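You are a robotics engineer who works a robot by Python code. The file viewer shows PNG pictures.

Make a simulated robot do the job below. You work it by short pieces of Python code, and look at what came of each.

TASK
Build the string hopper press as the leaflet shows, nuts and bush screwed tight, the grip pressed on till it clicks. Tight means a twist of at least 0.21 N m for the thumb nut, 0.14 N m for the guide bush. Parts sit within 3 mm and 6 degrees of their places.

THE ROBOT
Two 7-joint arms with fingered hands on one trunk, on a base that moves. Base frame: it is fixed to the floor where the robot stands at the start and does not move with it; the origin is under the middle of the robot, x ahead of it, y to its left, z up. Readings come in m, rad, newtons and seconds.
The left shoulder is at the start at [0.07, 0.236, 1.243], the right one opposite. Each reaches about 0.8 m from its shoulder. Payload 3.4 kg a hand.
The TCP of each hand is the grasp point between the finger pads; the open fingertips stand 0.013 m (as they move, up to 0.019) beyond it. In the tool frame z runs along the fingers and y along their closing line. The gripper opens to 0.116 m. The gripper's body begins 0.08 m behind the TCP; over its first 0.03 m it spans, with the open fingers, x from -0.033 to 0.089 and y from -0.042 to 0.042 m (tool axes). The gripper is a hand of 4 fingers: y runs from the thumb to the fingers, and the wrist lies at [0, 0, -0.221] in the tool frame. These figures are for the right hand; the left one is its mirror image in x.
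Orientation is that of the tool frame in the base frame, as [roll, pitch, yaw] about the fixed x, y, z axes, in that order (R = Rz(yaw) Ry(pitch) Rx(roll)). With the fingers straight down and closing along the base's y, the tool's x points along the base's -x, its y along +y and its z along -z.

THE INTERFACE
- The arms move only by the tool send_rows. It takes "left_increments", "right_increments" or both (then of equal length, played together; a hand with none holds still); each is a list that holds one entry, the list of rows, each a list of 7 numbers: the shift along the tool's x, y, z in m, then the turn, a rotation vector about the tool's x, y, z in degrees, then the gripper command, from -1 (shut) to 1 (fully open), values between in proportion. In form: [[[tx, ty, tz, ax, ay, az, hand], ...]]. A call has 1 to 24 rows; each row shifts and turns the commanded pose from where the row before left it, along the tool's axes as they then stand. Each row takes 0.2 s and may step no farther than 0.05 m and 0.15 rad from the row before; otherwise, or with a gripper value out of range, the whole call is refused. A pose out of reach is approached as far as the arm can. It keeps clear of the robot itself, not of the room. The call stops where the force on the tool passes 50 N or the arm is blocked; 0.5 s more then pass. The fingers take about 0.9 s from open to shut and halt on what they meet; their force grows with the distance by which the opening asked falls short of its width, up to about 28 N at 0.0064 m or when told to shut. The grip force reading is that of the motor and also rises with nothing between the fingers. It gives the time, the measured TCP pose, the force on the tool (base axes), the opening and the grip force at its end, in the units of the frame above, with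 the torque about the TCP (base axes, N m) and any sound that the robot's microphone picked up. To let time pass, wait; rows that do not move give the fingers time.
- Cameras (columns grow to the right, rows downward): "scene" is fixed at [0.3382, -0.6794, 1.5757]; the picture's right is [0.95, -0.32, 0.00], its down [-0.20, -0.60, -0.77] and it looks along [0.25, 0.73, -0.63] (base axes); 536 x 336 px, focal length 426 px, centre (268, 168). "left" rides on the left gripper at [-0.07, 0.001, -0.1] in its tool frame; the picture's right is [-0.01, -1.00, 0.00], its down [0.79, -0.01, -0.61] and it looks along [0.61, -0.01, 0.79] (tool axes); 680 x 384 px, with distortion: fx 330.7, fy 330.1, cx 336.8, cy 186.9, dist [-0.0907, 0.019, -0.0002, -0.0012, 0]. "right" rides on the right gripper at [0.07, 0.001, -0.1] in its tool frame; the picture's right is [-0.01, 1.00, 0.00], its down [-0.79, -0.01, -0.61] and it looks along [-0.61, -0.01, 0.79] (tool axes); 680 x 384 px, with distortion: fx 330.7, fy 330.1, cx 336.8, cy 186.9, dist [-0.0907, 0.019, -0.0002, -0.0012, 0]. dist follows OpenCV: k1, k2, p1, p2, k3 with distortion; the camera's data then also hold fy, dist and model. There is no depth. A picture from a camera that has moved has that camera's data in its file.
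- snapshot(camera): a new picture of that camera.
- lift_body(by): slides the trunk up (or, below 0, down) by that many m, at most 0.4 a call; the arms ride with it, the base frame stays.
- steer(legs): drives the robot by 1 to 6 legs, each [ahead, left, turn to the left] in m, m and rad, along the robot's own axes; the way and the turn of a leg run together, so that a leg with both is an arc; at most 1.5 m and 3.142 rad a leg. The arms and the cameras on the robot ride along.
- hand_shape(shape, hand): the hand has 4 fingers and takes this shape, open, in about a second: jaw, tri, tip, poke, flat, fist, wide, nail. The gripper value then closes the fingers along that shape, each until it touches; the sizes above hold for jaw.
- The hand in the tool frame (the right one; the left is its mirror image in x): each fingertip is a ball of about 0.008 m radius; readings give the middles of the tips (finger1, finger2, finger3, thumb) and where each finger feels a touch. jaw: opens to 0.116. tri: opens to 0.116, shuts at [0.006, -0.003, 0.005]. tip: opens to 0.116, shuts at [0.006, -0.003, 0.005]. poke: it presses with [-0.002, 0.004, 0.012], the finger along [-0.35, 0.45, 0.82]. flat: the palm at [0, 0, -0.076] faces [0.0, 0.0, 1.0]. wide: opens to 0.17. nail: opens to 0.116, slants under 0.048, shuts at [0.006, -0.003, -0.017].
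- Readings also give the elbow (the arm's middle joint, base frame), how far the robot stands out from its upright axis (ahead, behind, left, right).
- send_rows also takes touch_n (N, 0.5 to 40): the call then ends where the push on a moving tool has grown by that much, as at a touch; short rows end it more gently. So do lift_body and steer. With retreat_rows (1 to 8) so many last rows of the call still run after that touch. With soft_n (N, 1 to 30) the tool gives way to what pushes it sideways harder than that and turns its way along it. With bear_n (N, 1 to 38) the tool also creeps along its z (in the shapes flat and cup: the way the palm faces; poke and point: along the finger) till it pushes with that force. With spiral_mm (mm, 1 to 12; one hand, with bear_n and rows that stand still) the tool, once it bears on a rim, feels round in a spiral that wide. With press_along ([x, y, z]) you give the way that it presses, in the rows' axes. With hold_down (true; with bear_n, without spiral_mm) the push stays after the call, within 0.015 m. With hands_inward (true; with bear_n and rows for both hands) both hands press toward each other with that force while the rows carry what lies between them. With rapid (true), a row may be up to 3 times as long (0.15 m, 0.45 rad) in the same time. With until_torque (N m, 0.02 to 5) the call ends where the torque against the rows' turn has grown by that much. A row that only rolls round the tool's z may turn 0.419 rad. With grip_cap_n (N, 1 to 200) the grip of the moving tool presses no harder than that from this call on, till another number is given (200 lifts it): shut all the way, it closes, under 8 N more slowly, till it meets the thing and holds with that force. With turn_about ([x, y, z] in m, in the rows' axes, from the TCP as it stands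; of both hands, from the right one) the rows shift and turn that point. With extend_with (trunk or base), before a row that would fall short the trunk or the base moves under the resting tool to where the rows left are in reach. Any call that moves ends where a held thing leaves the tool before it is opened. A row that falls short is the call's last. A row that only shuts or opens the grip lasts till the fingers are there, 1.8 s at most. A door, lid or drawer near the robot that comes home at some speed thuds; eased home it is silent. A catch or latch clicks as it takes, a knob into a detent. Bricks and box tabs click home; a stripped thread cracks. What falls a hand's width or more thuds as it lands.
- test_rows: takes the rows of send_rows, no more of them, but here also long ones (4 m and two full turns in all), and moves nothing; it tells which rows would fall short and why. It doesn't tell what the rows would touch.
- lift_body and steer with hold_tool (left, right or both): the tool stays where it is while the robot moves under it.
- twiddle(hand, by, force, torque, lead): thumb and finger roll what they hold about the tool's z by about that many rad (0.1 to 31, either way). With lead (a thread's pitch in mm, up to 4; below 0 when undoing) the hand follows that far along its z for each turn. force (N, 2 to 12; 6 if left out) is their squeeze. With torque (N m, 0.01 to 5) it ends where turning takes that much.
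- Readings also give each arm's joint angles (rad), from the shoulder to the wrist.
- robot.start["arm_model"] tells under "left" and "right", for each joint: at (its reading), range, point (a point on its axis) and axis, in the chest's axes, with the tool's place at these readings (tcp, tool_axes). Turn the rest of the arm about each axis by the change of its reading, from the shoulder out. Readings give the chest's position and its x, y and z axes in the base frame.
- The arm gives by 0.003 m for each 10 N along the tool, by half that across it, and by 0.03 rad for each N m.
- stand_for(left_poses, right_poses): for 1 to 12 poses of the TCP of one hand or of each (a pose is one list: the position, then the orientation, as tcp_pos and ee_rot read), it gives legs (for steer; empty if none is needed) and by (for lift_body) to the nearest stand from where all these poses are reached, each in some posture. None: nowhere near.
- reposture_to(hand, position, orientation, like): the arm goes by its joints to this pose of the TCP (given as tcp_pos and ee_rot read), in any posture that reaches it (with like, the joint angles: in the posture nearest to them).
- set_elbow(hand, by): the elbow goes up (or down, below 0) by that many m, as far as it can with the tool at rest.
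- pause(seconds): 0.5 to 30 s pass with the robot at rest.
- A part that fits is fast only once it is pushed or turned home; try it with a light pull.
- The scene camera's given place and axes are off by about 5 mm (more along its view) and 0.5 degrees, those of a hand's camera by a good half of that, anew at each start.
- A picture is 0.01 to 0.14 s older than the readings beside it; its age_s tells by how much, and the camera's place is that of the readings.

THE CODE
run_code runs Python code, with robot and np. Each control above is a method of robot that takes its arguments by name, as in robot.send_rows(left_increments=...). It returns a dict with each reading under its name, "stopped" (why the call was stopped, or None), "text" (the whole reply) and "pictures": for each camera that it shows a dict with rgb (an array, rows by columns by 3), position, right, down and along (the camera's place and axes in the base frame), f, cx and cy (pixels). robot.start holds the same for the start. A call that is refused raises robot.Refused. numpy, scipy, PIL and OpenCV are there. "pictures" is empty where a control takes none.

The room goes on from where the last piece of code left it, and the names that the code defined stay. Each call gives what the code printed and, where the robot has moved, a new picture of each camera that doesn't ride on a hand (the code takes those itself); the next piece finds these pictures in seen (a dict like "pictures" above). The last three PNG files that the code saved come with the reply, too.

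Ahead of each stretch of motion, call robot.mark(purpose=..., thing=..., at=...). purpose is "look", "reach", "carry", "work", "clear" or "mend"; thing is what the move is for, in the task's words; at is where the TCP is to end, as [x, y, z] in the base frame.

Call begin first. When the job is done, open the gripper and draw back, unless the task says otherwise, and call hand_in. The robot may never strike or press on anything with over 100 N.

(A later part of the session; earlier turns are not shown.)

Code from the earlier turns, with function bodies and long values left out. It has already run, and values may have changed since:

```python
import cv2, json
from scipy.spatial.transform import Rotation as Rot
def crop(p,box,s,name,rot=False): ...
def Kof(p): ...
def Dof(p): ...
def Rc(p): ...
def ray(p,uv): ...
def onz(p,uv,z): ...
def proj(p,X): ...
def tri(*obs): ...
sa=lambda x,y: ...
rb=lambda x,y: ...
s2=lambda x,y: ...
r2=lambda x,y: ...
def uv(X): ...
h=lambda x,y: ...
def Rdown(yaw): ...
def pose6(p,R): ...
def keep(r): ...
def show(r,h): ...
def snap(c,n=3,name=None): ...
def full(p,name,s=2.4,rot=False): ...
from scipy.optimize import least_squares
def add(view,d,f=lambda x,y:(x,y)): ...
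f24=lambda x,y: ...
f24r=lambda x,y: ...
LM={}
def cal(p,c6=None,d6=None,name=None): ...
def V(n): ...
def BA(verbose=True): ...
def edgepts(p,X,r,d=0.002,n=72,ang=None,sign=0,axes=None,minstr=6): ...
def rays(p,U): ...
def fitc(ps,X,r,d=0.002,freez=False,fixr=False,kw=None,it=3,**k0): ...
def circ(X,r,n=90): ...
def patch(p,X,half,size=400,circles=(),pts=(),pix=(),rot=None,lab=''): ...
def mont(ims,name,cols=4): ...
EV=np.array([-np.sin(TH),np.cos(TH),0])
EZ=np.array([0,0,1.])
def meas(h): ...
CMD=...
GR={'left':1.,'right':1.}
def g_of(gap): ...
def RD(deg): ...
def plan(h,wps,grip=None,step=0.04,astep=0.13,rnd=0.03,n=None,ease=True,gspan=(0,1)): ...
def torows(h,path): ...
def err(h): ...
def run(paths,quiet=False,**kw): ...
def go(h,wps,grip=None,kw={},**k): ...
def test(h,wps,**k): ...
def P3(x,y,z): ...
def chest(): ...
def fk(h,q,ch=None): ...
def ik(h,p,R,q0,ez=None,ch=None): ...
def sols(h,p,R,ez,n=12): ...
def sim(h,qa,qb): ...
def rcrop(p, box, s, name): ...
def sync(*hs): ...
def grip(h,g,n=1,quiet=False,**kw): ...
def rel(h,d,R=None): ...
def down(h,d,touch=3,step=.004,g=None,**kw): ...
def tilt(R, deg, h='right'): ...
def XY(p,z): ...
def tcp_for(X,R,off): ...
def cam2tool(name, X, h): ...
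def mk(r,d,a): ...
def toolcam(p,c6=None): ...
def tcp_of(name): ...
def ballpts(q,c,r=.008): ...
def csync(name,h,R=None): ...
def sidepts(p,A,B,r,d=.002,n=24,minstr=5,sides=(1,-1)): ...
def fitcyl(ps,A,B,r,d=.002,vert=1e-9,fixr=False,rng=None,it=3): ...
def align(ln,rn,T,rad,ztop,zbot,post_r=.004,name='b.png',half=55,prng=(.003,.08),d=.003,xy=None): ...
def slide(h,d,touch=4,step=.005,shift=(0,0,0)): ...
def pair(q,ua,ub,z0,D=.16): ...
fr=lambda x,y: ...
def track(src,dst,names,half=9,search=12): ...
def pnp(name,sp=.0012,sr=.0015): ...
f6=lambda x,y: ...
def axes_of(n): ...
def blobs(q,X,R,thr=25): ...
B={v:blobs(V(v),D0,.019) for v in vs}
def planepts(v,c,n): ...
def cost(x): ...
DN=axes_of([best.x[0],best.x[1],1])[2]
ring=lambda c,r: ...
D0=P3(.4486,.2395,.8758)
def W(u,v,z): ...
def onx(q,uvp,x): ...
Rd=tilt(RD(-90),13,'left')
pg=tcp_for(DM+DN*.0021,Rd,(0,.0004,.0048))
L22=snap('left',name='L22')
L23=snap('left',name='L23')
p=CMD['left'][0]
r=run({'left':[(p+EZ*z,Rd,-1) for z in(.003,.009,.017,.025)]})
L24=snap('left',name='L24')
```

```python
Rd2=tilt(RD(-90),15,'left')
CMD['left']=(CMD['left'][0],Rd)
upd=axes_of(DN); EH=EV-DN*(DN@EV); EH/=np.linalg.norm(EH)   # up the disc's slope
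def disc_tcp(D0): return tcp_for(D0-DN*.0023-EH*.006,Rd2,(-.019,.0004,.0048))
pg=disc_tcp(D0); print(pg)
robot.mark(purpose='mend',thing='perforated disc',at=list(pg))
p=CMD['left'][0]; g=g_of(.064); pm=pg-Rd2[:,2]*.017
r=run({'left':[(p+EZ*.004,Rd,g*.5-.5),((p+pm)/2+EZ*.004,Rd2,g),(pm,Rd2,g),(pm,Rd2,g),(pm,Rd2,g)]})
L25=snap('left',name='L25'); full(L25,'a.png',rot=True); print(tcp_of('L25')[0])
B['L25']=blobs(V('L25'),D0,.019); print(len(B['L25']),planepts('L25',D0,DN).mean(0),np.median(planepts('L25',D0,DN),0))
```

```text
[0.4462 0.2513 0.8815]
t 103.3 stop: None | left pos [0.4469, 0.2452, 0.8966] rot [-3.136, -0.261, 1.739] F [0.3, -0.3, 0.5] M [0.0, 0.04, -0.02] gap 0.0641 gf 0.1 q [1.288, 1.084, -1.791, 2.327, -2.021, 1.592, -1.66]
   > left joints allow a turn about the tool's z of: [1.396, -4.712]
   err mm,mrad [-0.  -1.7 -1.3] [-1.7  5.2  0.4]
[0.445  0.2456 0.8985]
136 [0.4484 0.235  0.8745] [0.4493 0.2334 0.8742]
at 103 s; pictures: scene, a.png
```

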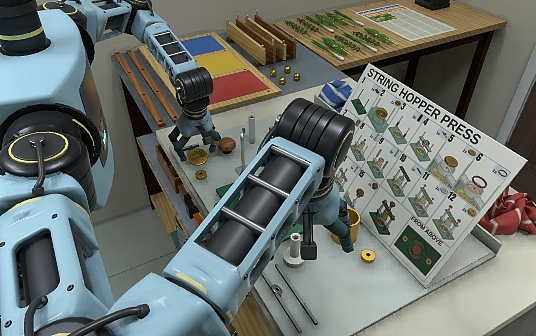

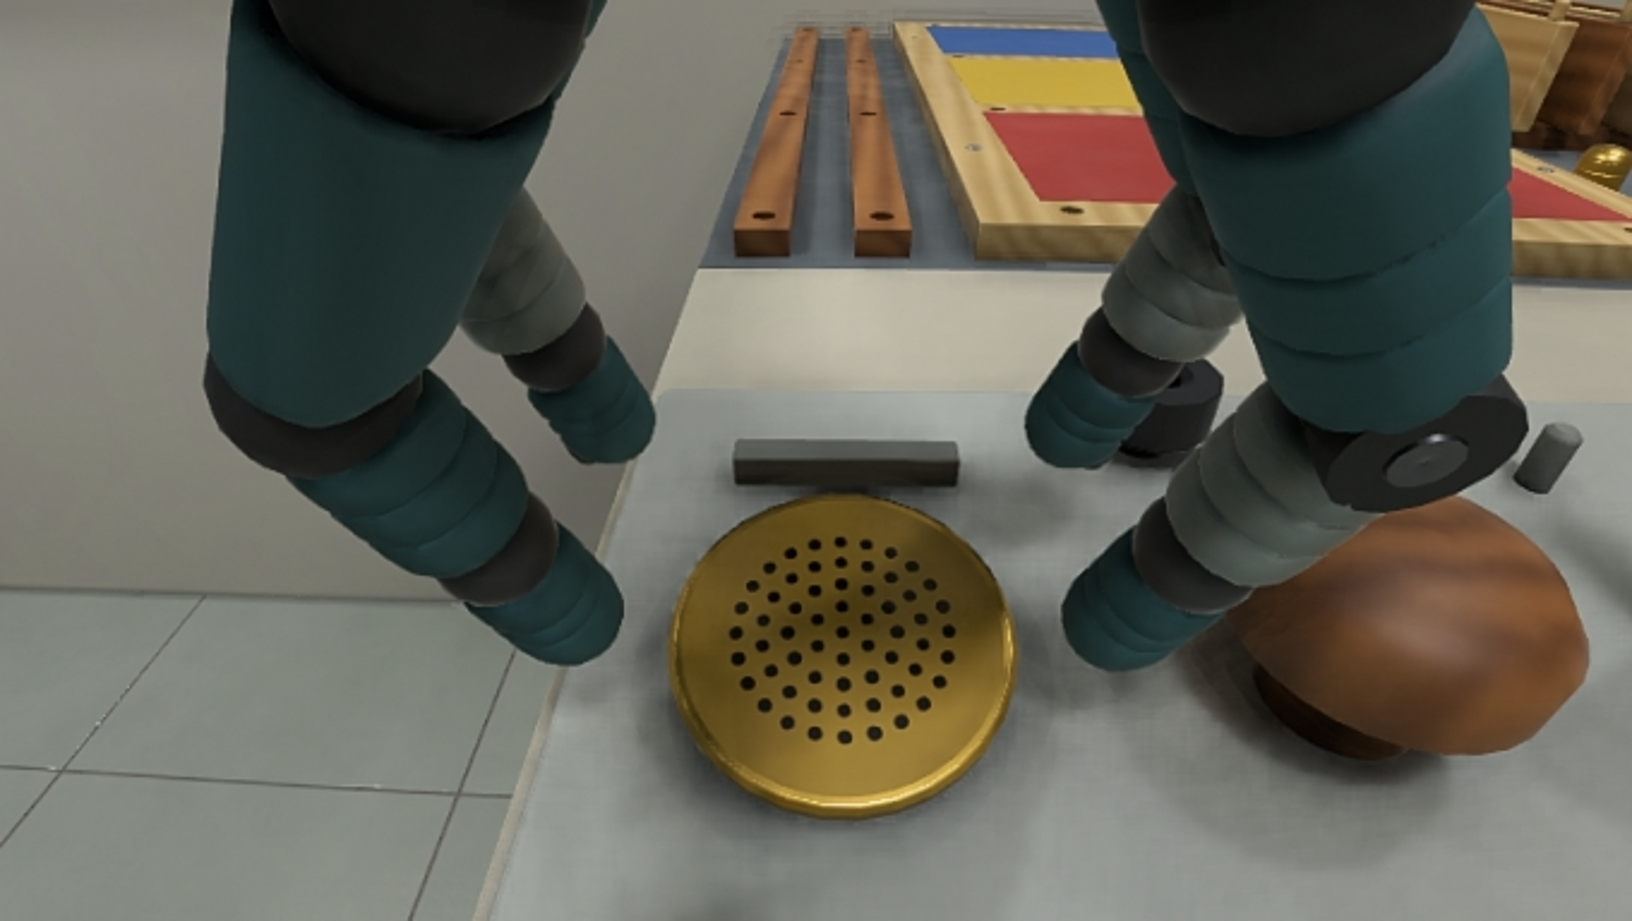

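```python
q=V('L25'); o,d=ray(q,f24r(843,632)); Dn=o+d*((D0-o)@DN)/(d@DN); print(Dn,cam2tool('L25',Dn,'left'))
print('rail',uv(onz(q,f24r(736,440),.8715)),uv(onz(V('L21'),f24r(748,486),.8715)))
csync('L25','left',Rd2)
pg=disc_tcp(Dn)+EH*.001; print(pg,CMD['left'][0])
p=pg-Rd2[:,2]*.004
r=go('left',[(p,Rd2)],step=.01)
r=run({'left':[(p+Rd2[:,2]*.0015*(i+1),Rd2,GR['left']) for i in range(5)]},touch_n=1.5); CMD['left']=(CMD['left'][0],Rd2)
L26=snap('left',name='L26'); full(L26,'a.png',rot=True); print(tcp_of('L26')[0])
```

```text
[0.4476 0.2389 0.8757] [-0.0127  0.0015  0.0202]
rail [-0.0806  0.3124] [-0.0785  0.3115]
[0.445  0.2516 0.8816] [0.445  0.2456 0.8985]
t 104.3 stop: None | left pos [0.4473, 0.2515, 0.8837] rot [-3.136, -0.263, 1.739] F [0.8, -0.4, 0.5] M [0.0, -0.03, -0.01] gap 0.0647 gf 0.0 q [1.265, 1.089, -1.808, 2.302, -2.053, 1.564, -1.676]
   > left joints allow a turn about the tool's z of: [1.396, -4.712]
   err mm,mrad [ 2.1  0.9 -1.8] [0.3 5.5 0.4]
t 105.7 stop: stopped in row 4 (left hand): the force on the tool changed by as much as was asked; the commanded pose now lies on the row's line, as far along as the tool got | left pos [0.4466, 0.2514, 0.8802] rot [-3.138, -0.261, 1.739] F [0.0, 0.4, 0.2] M [0.0, -0.02, 0.04] gap 0.0647 gf 0.1 q [1.258, 1.093, -1.812, 2.3, -2.065, 1.555, -1.677]
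   > left_touch: [[-0.0227, 0.0445, 0.013], -, -, -]
   > left joints allow a turn about the tool's z of: [1.396, -5.061]
   > stopped in row 4 (left hand): the force on the tool changed by as much as was asked; the commanded pose now lies on the row's line, as far along as the tool got
   err mm,mrad [ 1.7 -1.1  2. ] [-1.4  3.3 -0.2]
[0.4456 0.2522 0.8819]
at 106 s; pictures: scene, a.png
```

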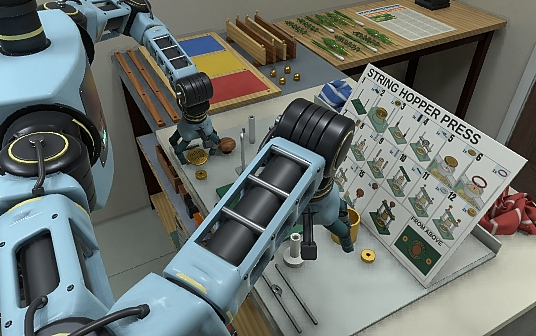

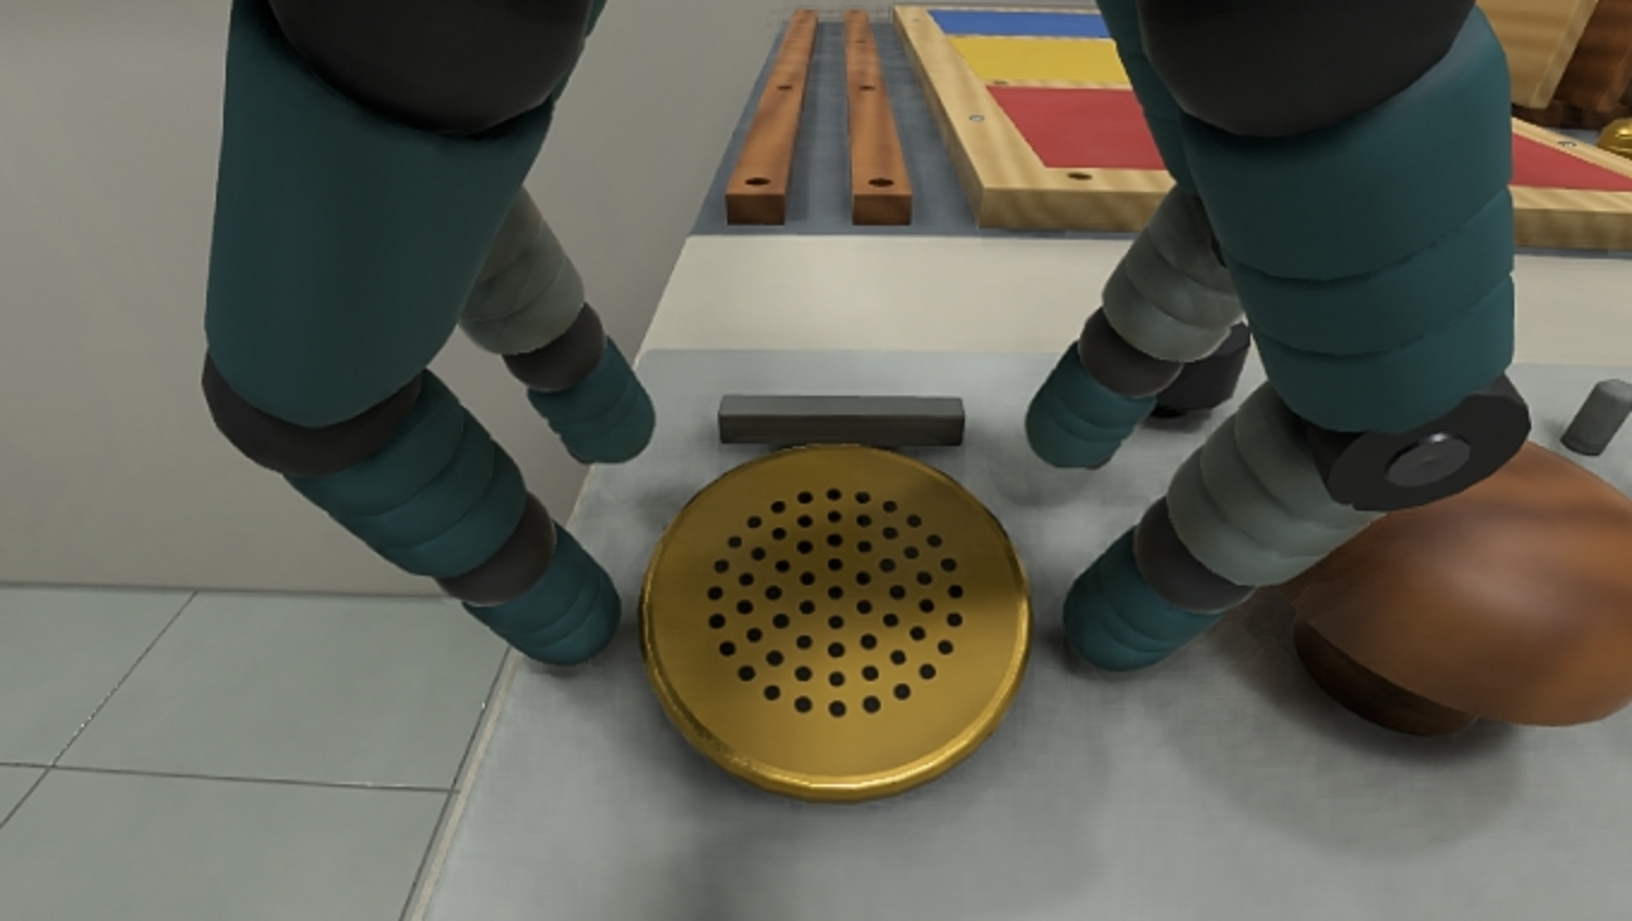

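```python
p=CMD['left'][0]
r=run({'left':[(p,Rd2,-1),(p,Rd2,-1)]},grip_cap_n=7.5); print(r['left_fingertips'])
L27=snap('left',name='L27'); full(L27,'a.png',rot=True)
```

```text
t 107.8 stop: None | left pos [0.4468, 0.2512, 0.8804] rot [-3.138, -0.261, 1.74] F [0.6, -0.5, 1.4] M [-0.03, -0.07, 0.02] gap 0.0365 gf 0.0 q [1.258, 1.093, -1.812, 2.3, -2.065, 1.555, -1.676]
   > left_touch: [[-0.0228, 0.0371, 0.0104], -, -, -]
   > left joints allow a turn about the tool's z of: [1.396, -5.061]
   err mm,mrad [ 0.2 -0.2  0.2] [-1.4  3.3  0.8]
[[-0.0184, 0.0367, 0.0049], [0.019, 0.0101, 0.005], [0.0186, -0.0094, 0.0057], [-0.0183, -0.0339, 0.0042]]
at 108 s; pictures: scene, a.png
```

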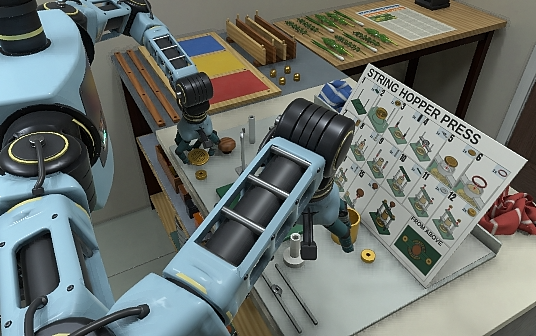

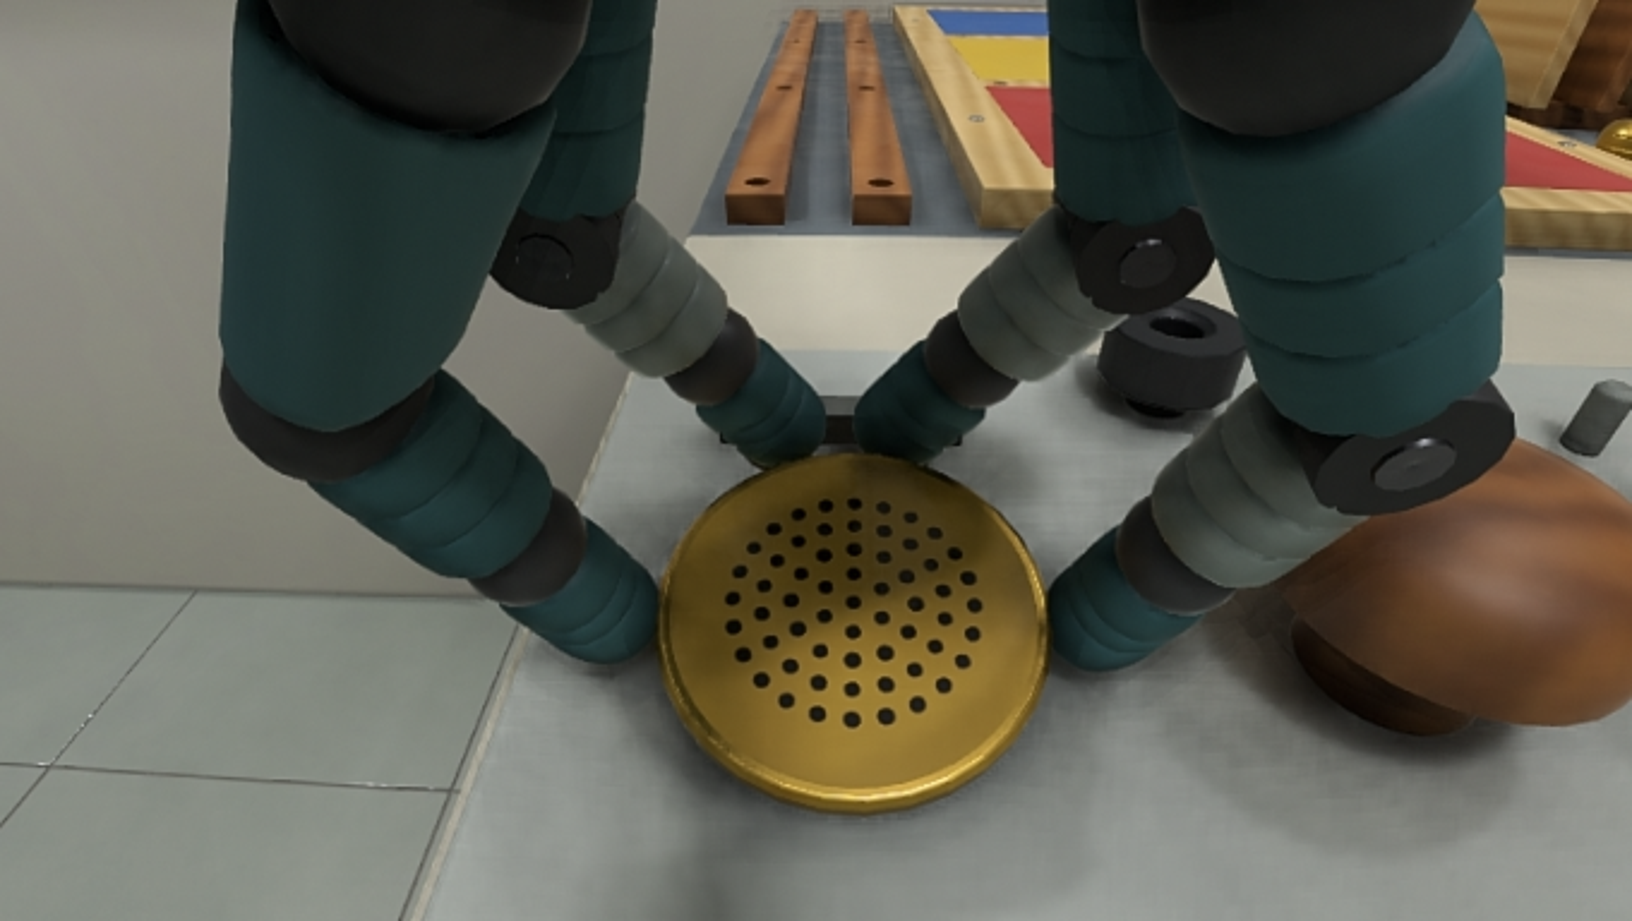

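```python
r=run({'left':[(p+EZ*.0002,Rd2,-1)]*3},grip_cap_n=10); print(r['left_fingertips'])
L28=snap('left',name='L28'); full(L28,'a.png',rot=True)
```

```text
t 109.0 stop: None | left pos [0.4461, 0.2514, 0.8802] rot [-3.138, -0.261, 1.74] F [0.5, -1.7, 2.0] M [-0.05, -0.09, -0.01] gap 0.0327 gf 4.0 q [1.258, 1.094, -1.813, 2.304, -2.066, 1.553, -1.676]
   > left_touch: [[-0.0207, 0.0317, 0.0064], -, -, [-0.0184, -0.0259, 0.0042]]
   > left joints allow a turn about the tool's z of: [1.396, -5.061]
   err mm,mrad [-0.5  0.  -0.2] [-1.4  3.3  0.8]
[[-0.0184, 0.0358, 0.0056], [0.0191, 0.006, 0.0043], [0.0193, -0.0059, 0.0039], [-0.018, -0.0315, 0.0052]]
at 109 s; pictures: scene, a.png
```

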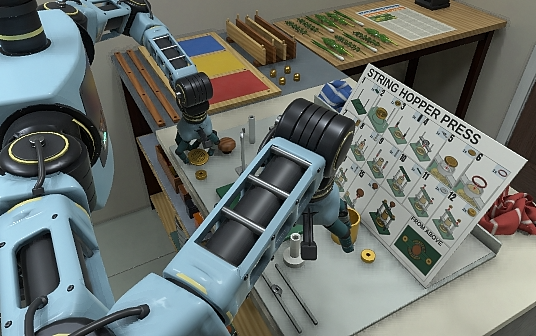

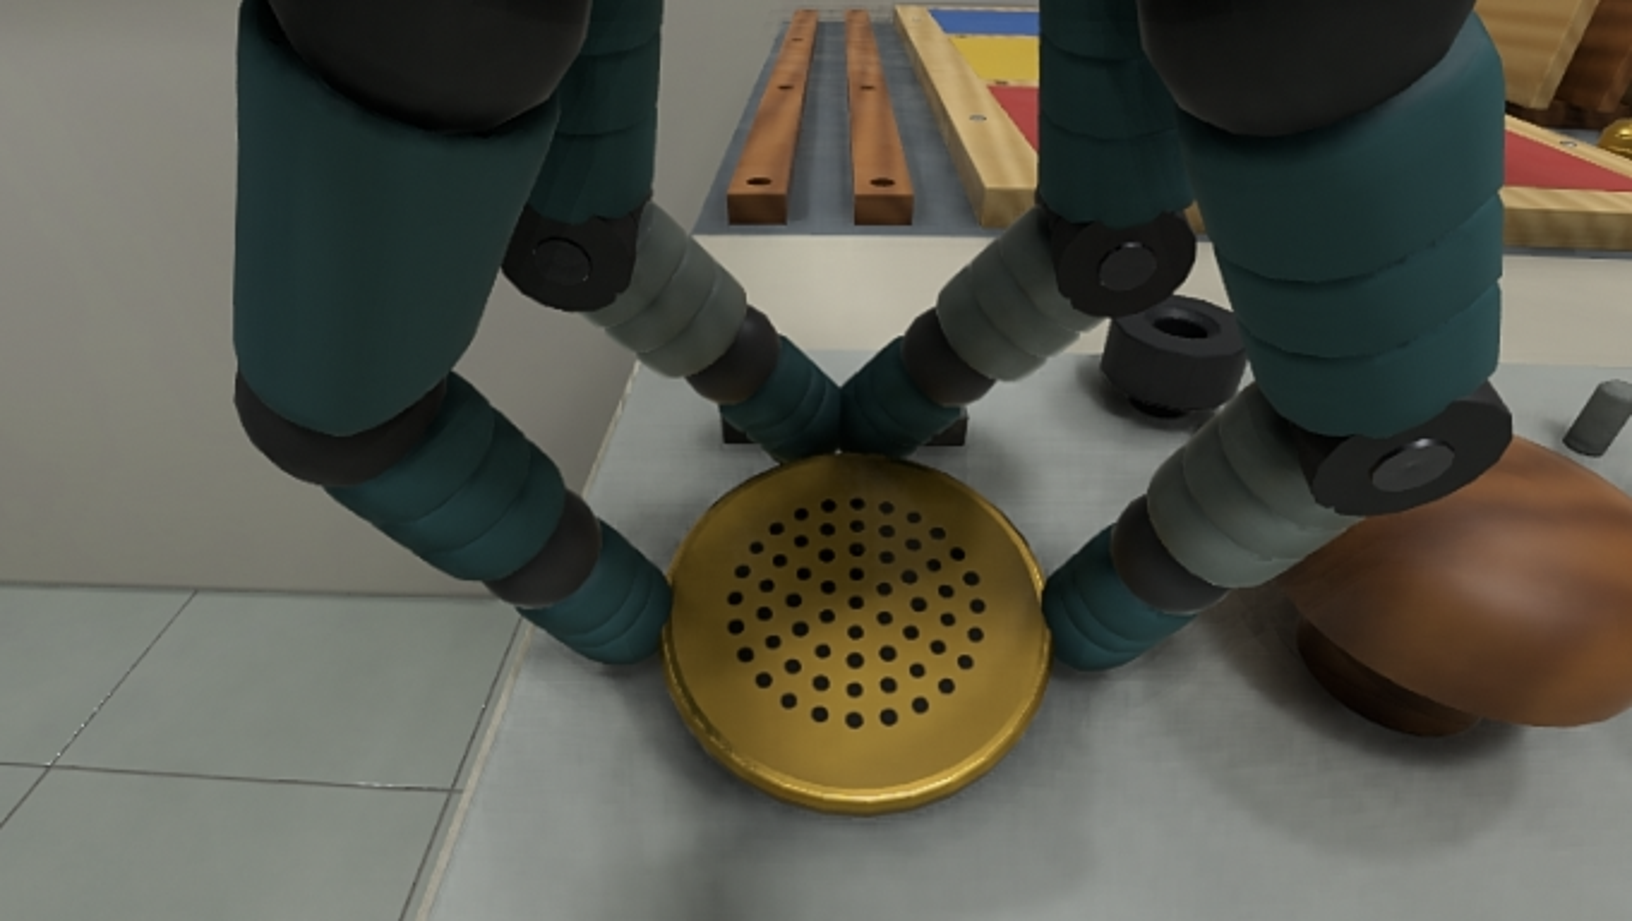

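```python
robot.mark(purpose='carry',thing='perforated disc',at=[.527,-.005,.958])
r=run({'left':[(p+EZ*z,Rd2,-1) for z in(.0005,.001,.003,.008,.015,.022)]}); print(r['left_fingertips'])
L29=snap('left',name='L29'); full(L29,'a.png',rot=True); R29=snap('right',name='R29'); rcrop(R29,(420,200,700,450),10,'b.png')
```

```text
t 110.8 stop: None | left pos [0.4451, 0.252, 0.9014] rot [-3.136, -0.261, 1.739] F [-0.1, -0.3, -0.7] M [0.0, 0.0, 0.01] gap 0.0327 gf 9.6 q [1.292, 1.114, -1.78, 2.34, -2.014, 1.597, -1.681]
   > left_touch: [[-0.0193, 0.0298, 0.0058], -, -, [-0.0177, -0.0263, 0.004]]
   > left joints allow a turn about the tool's z of: [1.396, -4.712]
   err mm,mrad [-1.5  0.6 -0.8] [-1.7  5.2  0.4]
[[-0.0195, 0.0342, 0.0048], [0.0193, 0.0043, 0.0038], [0.0193, -0.0059, 0.0039], [-0.0183, -0.0309, 0.0039]]
at 111 s; pictures: scene, a.png, b.png
```

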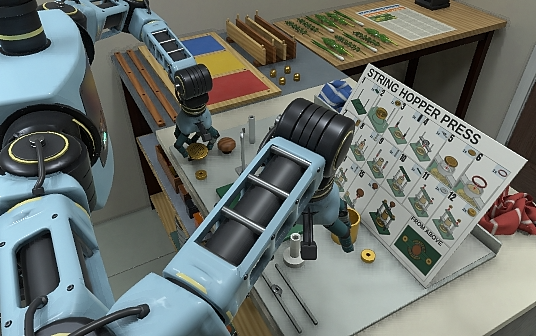

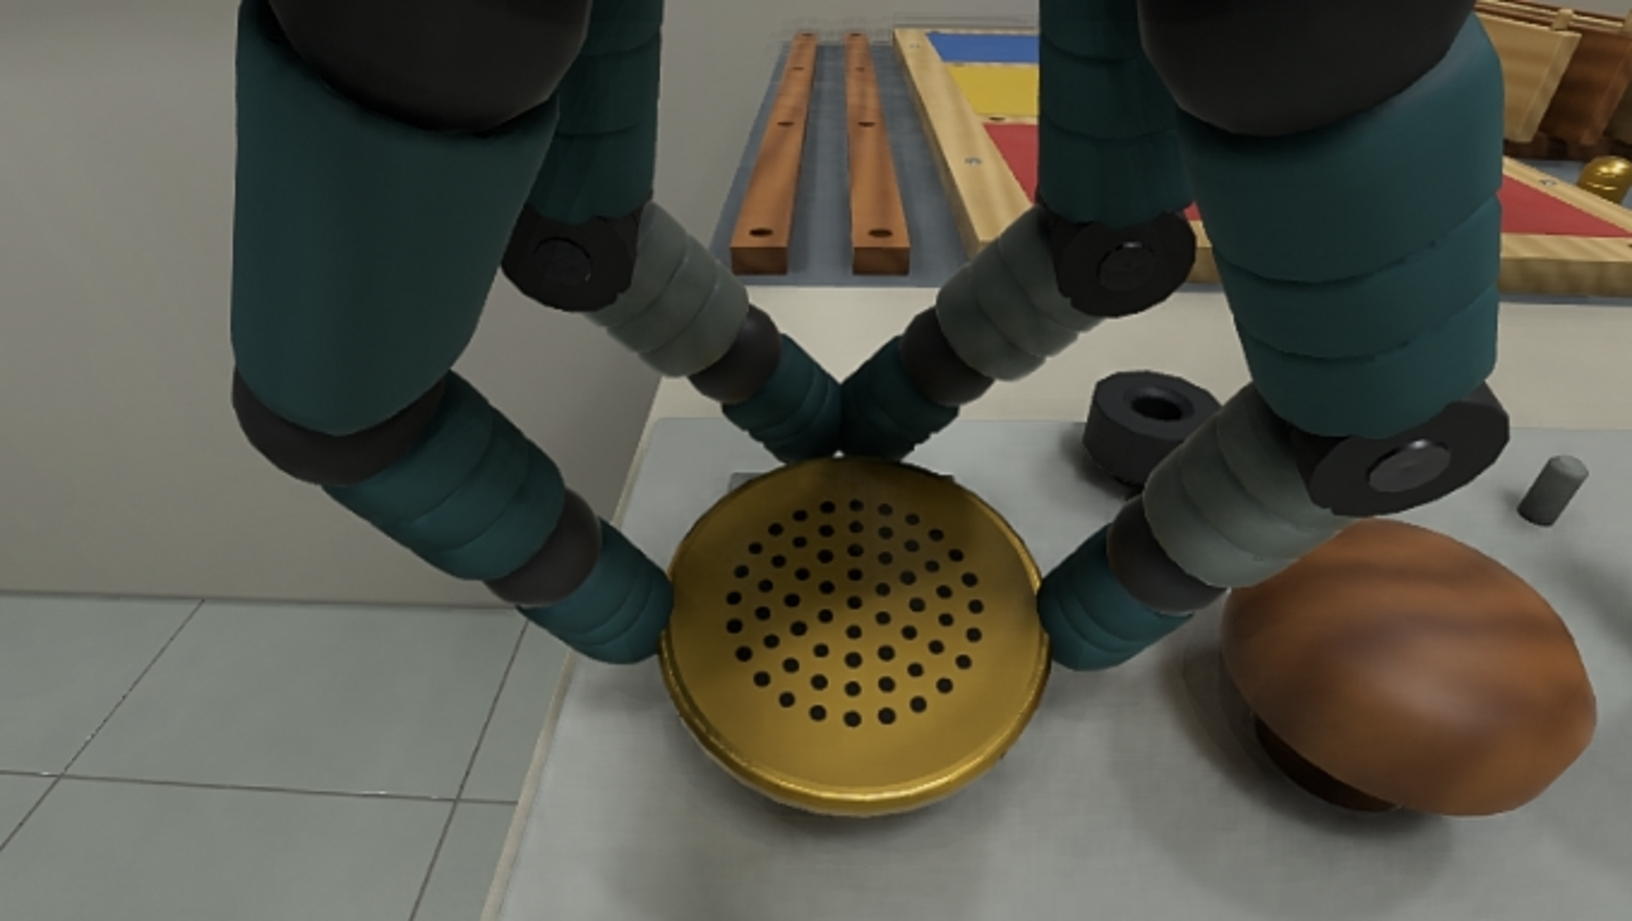

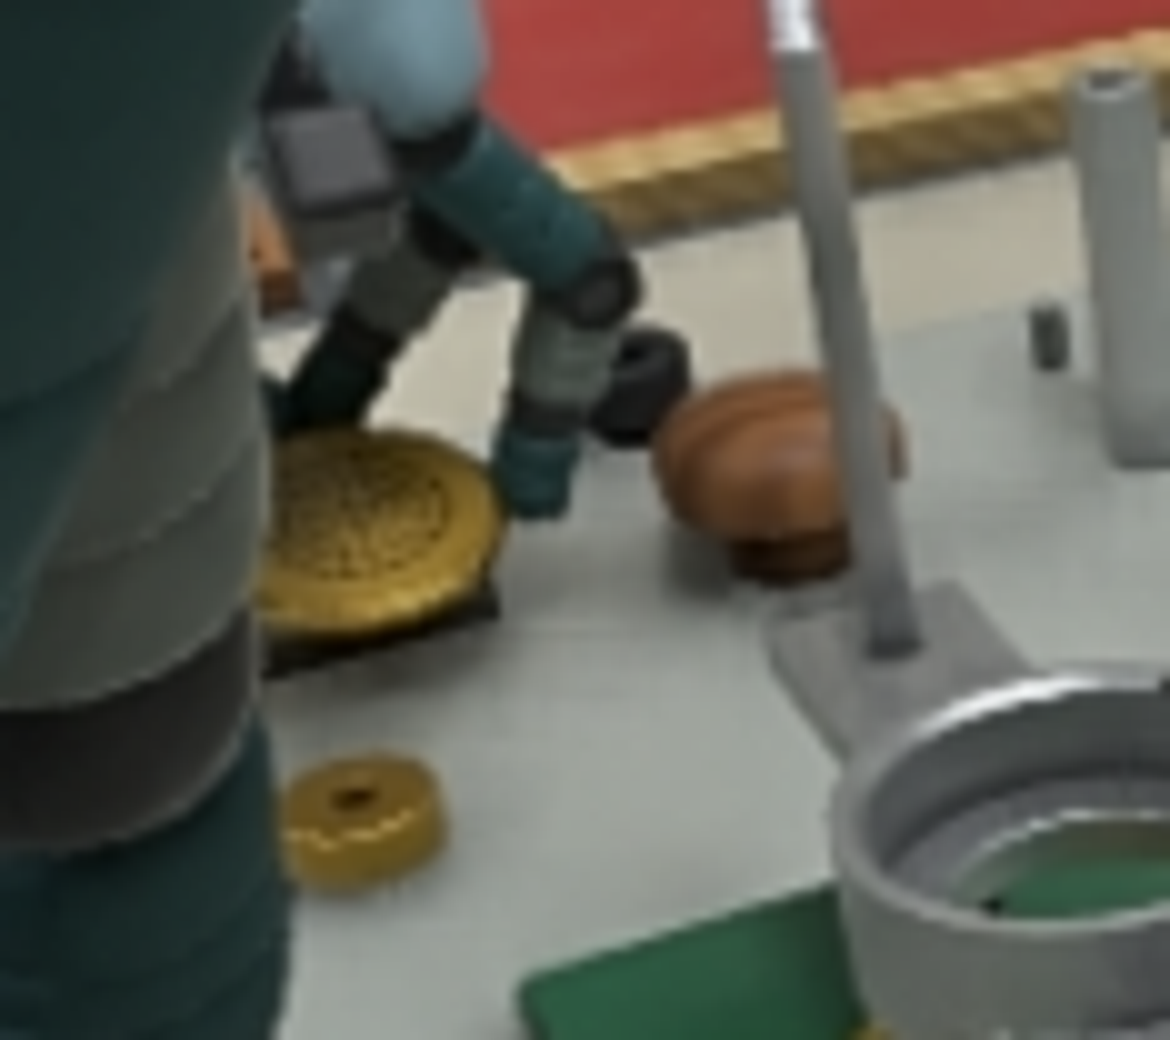

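```python
P0=planepts('L0',D0,DN); rr=np.sort(np.linalg.norm(P0-P0.mean(0),axis=1)); DR=np.median(rr[-24:])/4; print(DR,rr[[1,7,19,37]])
def disc_pose(q,c0,n0,cen):
    g=q['acc'].mean(2).astype(np.float32); bg=cv2.medianBlur(q['rgb'],15).mean(2); m=((g<bg*.6)).astype(np.uint8)
    n,lab,st,ce=cv2.connectedComponentsWithStats(m); o,d=ray(q,cen); U=[]
    for i in range(1,n):
        if 4<=st[i,4]<70:
            o2,d2=ray(q,ce[i]); X=o2+d2*((c0-o2)@n0)/(d2@n0); Xc=o+d*((c0-o)@n0)/(d@n0)
            if np.linalg.norm(X-Xc)<.0205: U.append(ce[i])
    D=rays(q,np.array(U))
    def res(x):
        n=axes_of(n0+x[3]*axes_of(n0)[0]+x[4]*axes_of(n0)[1])[2]; Q=q['position']+D*(((x[:3]-q['position'])@n)/(D@n))[:,None]
        r=np.linalg.norm(Q-x[:3],axis=1); return (r-DR*np.round(r/DR))/.0001
    s=least_squares(res,np.r_[Xc,0,0],loss='cauchy',x_scale=[.001]*3+[.01]*2); x=s.x
    return x[:3],axes_of(n0+x[3]*axes_of(n0)[0]+x[4]*axes_of(n0)[1])[2],len(U),np.median(np.abs(s.fun))
hc,hn,n_,e=disc_pose(toolcam(L29),P3(-.017,.002,.0025),P3(.02,0,-1),f24r(854,603)); print(hc,hn,n_,e)
CUP=XY((LM['postL top']+LM['postR top'])/2,.948)
def level(R,n):  # turn R so that the tool-frame normal n points straight up
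    w=R@n; ax=np.cross(w,EZ); return Rot.from_rotvec(ax).as_matrix()@R
Rc_=level(RD(-14),hn); ph=tcp_for(CUP+EZ*.035,Rc_,hc); print(ph)
p=CMD['left'][0]
r=go('left',[(XY(p,1.0),level(RD(-85),hn)),(P3(.47,.17,1.085),level(RD(-55),hn)),(XY(ph,1.09),Rc_),(ph,Rc_)],step=.036,rnd=.025)
L30=snap('left',name='L30'); full(L30,'a.png',rot=True); R30=snap('right',name='R30'); rcrop(R30,(480,160,1000,680),5,'b.png')
```

```text
0.004292886080019527 [0.0045 0.0087 0.0128 0.017 ]
[-0.0175  0.0027  0.0012] [ 0.0167 -0.0059 -0.9998] 61 0.9395349421857657
[ 0.5274 -0.0032  0.9846]
t 115.1 stop: None | left pos [0.5276, -0.0012, 0.9841] rot [-3.136, -0.019, 3.069] F [0.3, 0.6, -1.0] M [-0.02, -0.01, -0.01] gap 0.0318 gf 10.0 q [1.538, 0.337, -1.653, 1.831, -1.607, 1.485, -0.15]
   > left_touch: [[-0.0185, 0.0297, 0.0042], -, -, [-0.0179, -0.0257, 0.0041]]
   > left joints allow a turn about the tool's z of: [2.793, -3.142]
   err mm,mrad [ 0.2  2.  -0.5] [0.5 2.3 2.5]
at 115 s; pictures: scene, a.png, b.png
```

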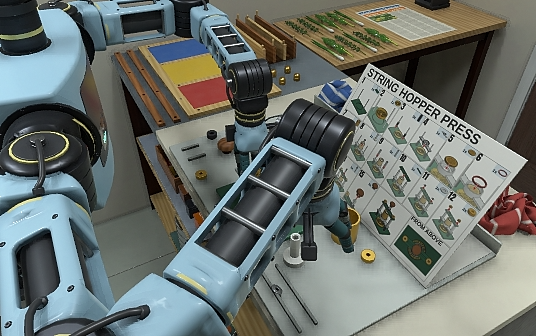

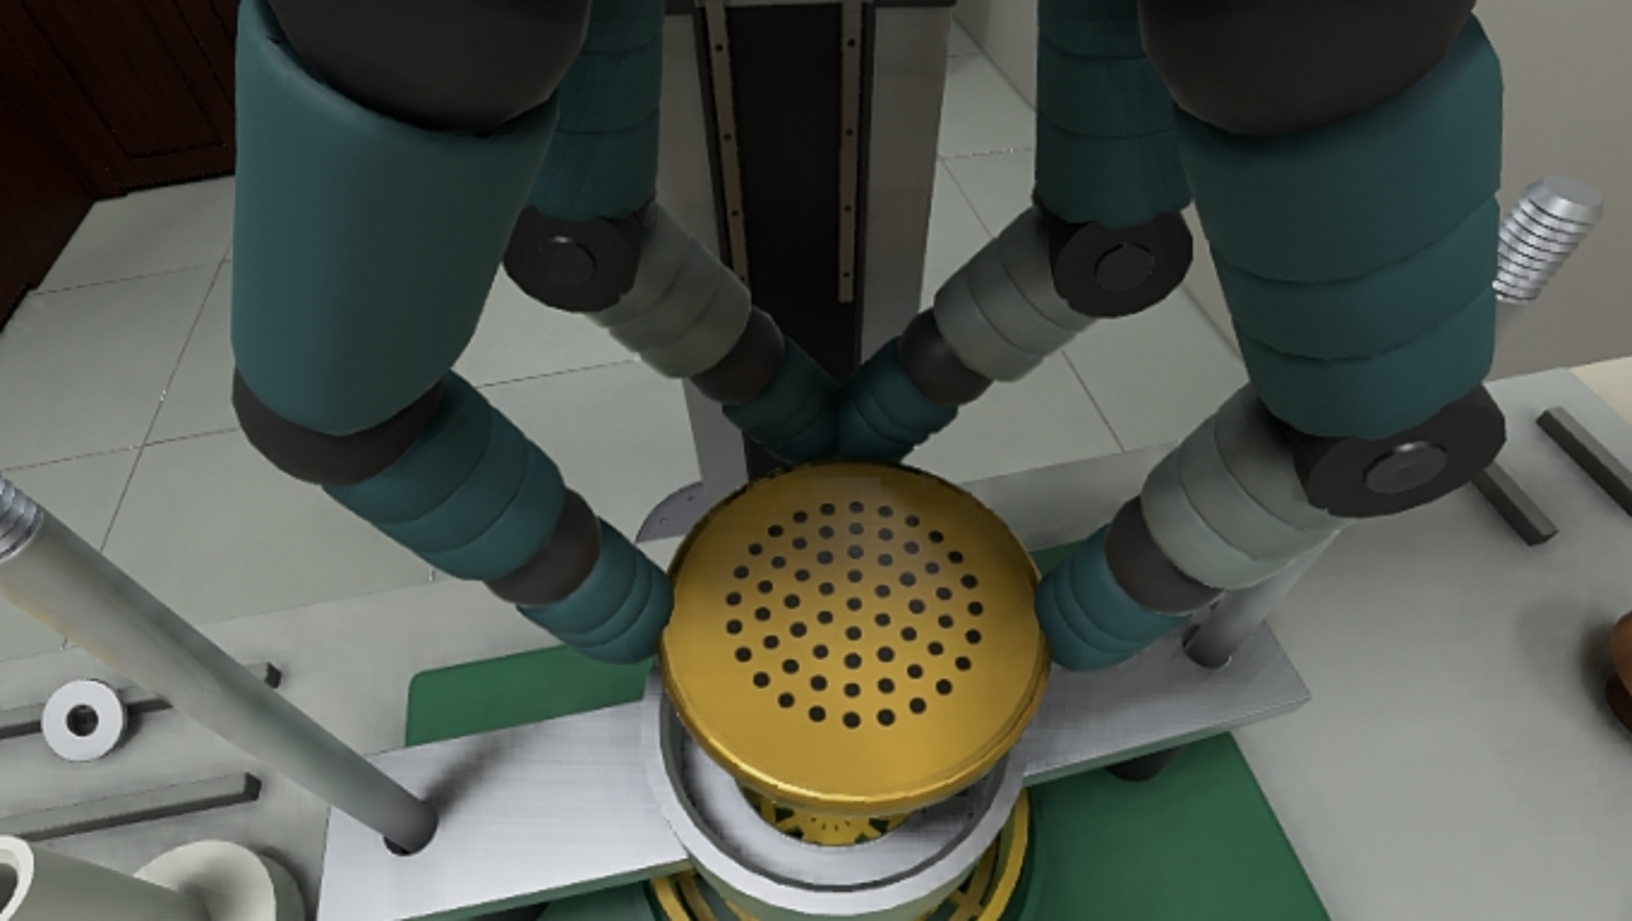

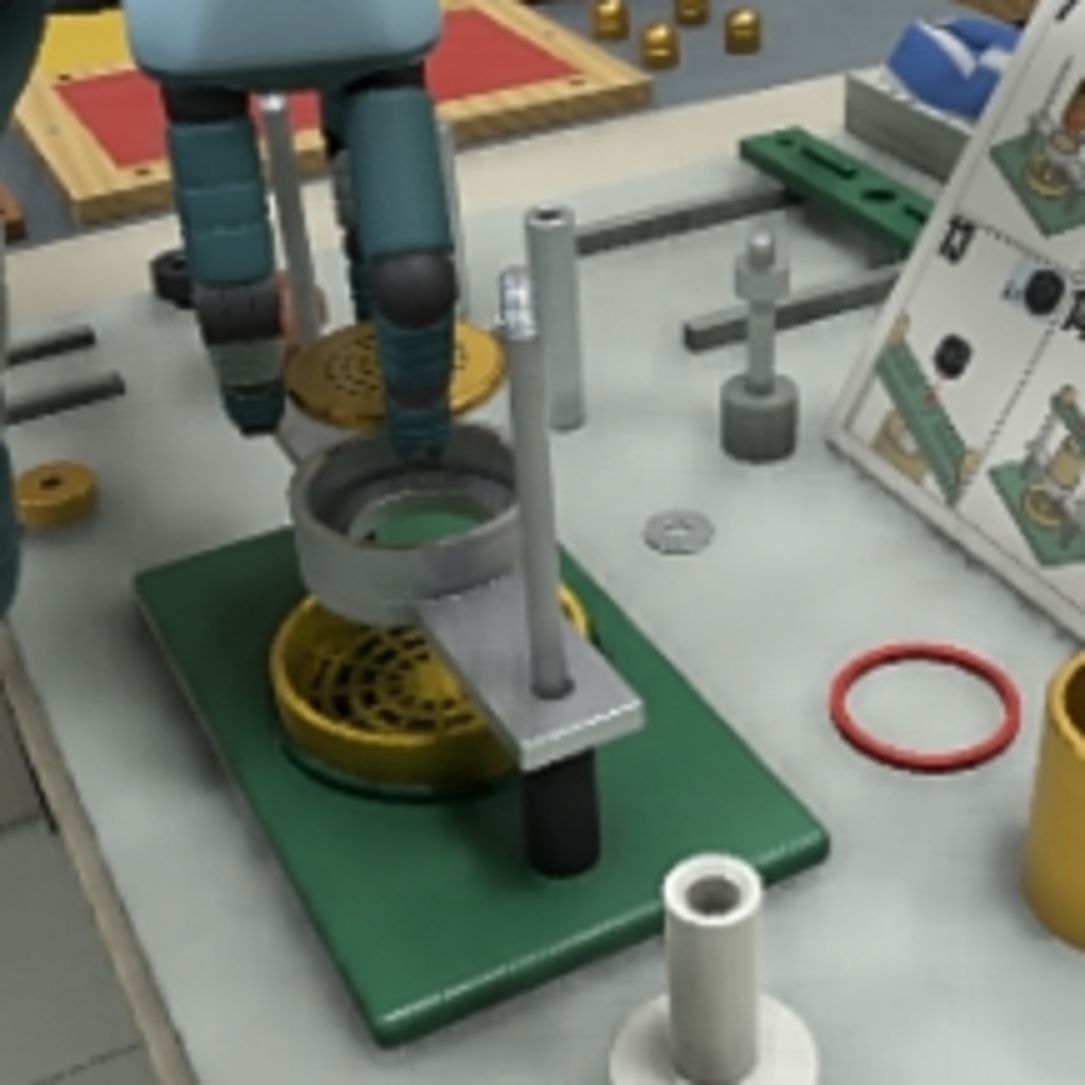

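```python
def discoff(name,px):
    q=V(name); tp,Rt=tcp_of(name)
    c,n,k,e=disc_pose(q,tp+Rt@hc,EZ,f24r(*px))
    rim,E,e2=fitc(q,CUP,.0339,d=.0015,ang=(-75,60),fixr=True); rim2,E2,e3=fitc(q,CUP,.0308,d=.001,ang=(-75,60),fixr=True,freez=True)
    print('tcp',tp,'disc',c,n,k,'rim',rim,round(e2,2),rim2,round(e3,2),'off',((c-rim[:3])*1000).round(1))
    mont([patch(q,CUP+EZ*.01,110,900,circles=[rim,rim2,np.r_[c,.028]],pix=E[0],rot=True)],'a.png',1); return c,n,rim
c,n,rim=discoff('L30',(854,604))
q=V('L30'); HL,HR=pair(q,f24r(1208,647),f24r(411,833),.932); print(HL,HR,(HL+HR)/2)
```

```text
tcp [ 0.5274 -0.0015  0.9841] disc [ 0.5452 -0.0002  0.9822] [-0.0001  0.0022  1.    ] 61 rim [ 0.5459 -0.0026  0.948   0.0339] 0.14 [ 0.5459 -0.0026  0.9485  0.0308] 0.09 off [-0.7  2.4 34.2]
[0.5328 0.0766 0.9323] [ 0.5602 -0.0811  0.9323] [ 0.5465 -0.0023  0.9323]
at 115 s; pictures: a.png
```

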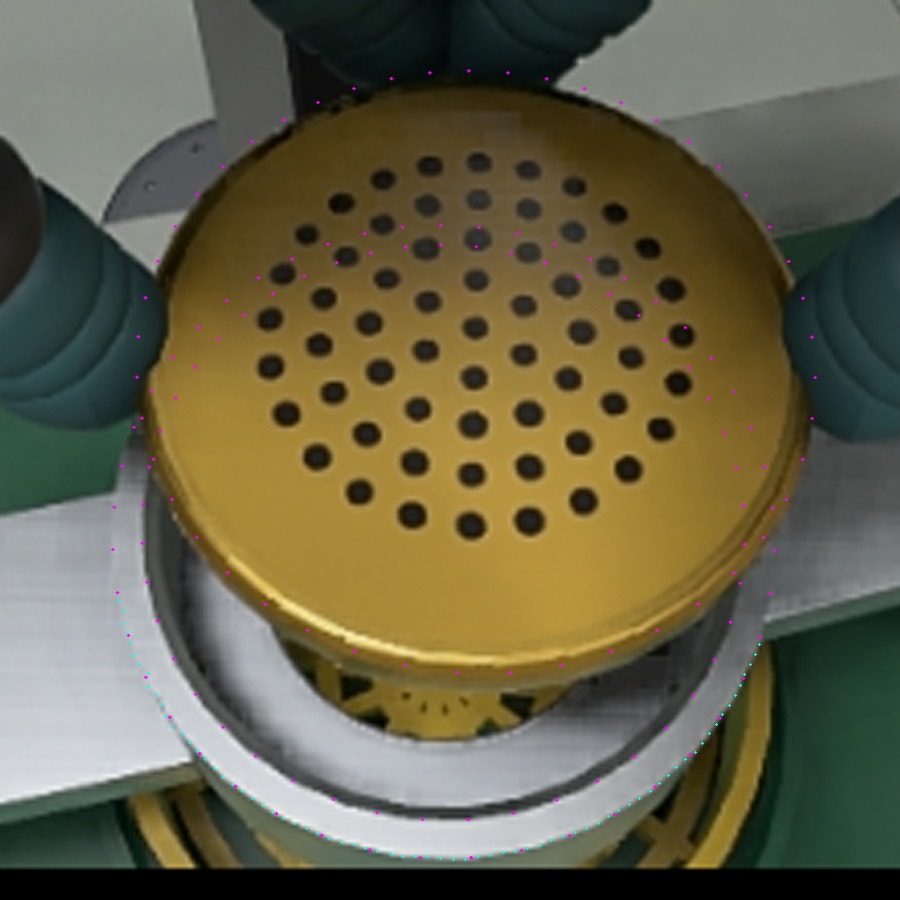

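```python
r=go('left',[rel('left',(.0008,-.0022,-.008)),rel('left',(.0008,-.0022,-.0205))],step=.012,rnd=.004)
L31=snap('left',name='L31'); c,n,rim=discoff('L31',(854,604))
```

```text
t 116.3 stop: None | left pos [0.5293, -0.0041, 0.964] rot [-3.136, -0.021, 3.069] F [-0.2, 0.0, 0.0] M [-0.01, 0.0, -0.03] gap 0.0318 gf 9.8 q [1.506, 0.321, -1.681, 1.806, -1.642, 1.456, -0.155]
   > left_touch: [[-0.0194, 0.0294, 0.0054], -, -, [-0.0181, -0.0255, 0.0042]]
   > left joints allow a turn about the tool's z of: [2.793, -3.142]
   err mm,mrad [ 1.1  1.3 -0.1] [0.7 4.3 2.5]
tcp [ 0.5293 -0.0051  0.966 ] disc [ 0.547  -0.0038  0.9641] [-0.0051  0.0041  1.    ] 61 rim [ 0.5459 -0.0035  0.948   0.0339] 0.28 [ 0.5444 -0.0021  0.9428  0.0308] 0.31 off [ 1.1 -0.3 16.1]
at 116 s; pictures: scene, a.png
```

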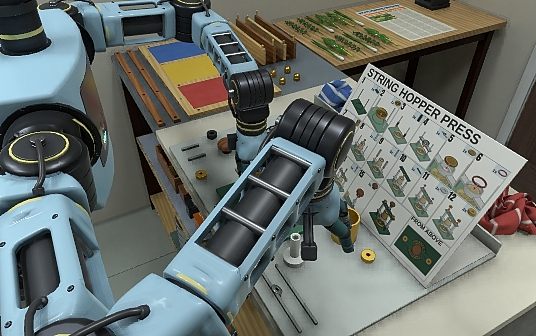

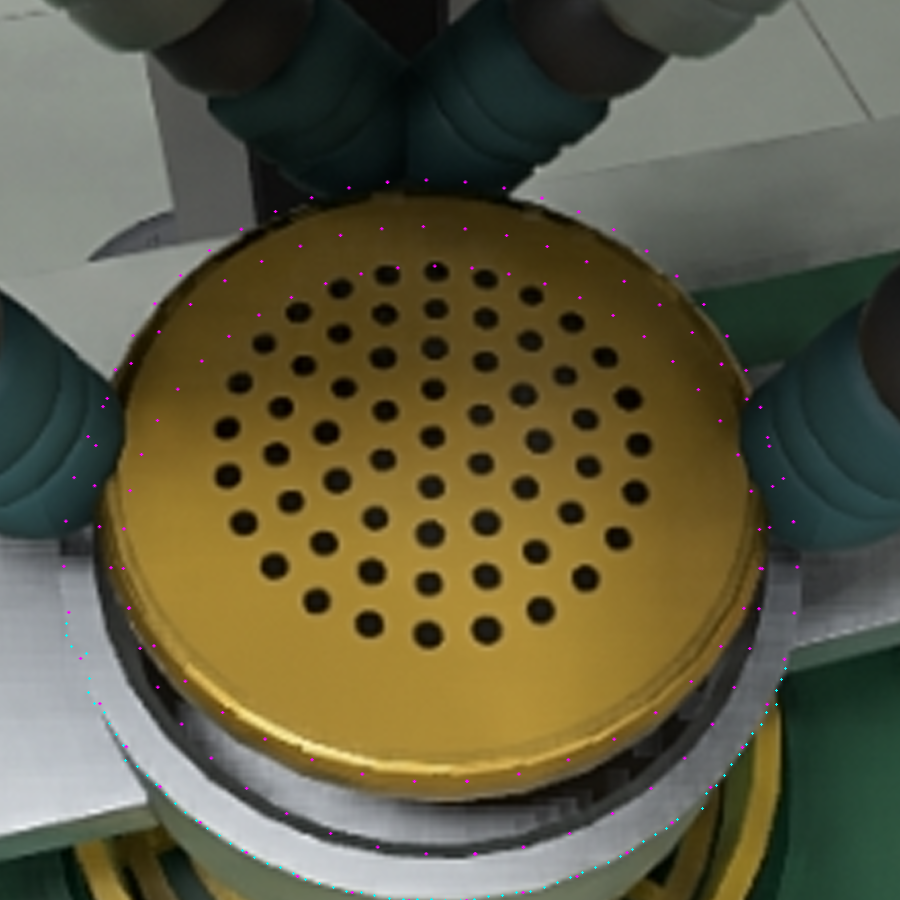

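```python
r=slide('left',.006,touch=1.5,step=.0015,shift=(-.0004,0,0))
p,R=CMD['left']
robot.mark(purpose='clear',thing='perforated disc',at=list(XY(p,1.08)))
r=run({'left':[(p+EZ*.0005,R,g_of(.066))]*3})
L32=snap('left',name='L32'); full(L32,'a.png',rot=True); R32=snap('right',name='R32'); rcrop(R32,(480,160,1000,680),5,'b.png')
```

```text
t 117.7 stop: stopped in row 4 (left hand): the force on the tool changed by as much as was asked; the commanded pose now lies on the row's line, as far along as the tool got | left pos [0.5309, -0.0047, 0.9619] rot [-3.136, -0.021, 3.069] F [-0.1, -0.3, -1.2] M [-0.02, 0.01, 0.0] gap 0.0318 gf 10.2 q [1.499, 0.321, -1.686, 1.803, -1.649, 1.449, -0.157]
   > left_touch: [[-0.0186, 0.03, 0.0045], -, -, [-0.0181, -0.0255, 0.0039]]
   > left joints allow a turn about the tool's z of: [2.793, -3.142]
   > stopped in row 4 (left hand): the force on the tool changed by as much as was asked; the commanded pose now lies on the row's line, as far along as the tool got
   err mm,mrad [3.1 0.7 3.8] [0.7 4.3 2.5]
t 119.4 stop: None | left pos [0.5307, -0.0047, 0.9622] rot [-3.136, -0.019, 3.069] F [0.3, -0.2, -0.7] M [-0.01, 0.01, -0.02] gap 0.066 gf 0.0 q [1.501, 0.321, -1.686, 1.803, -1.651, 1.449, -0.155]
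   > left joints allow a turn about the tool's z of: [2.793, -3.142]
   err mm,mrad [-0.2  0.  -0.2] [0.5 2.3 2.5]
at 119 s; pictures: scene, a.png, b.png
```

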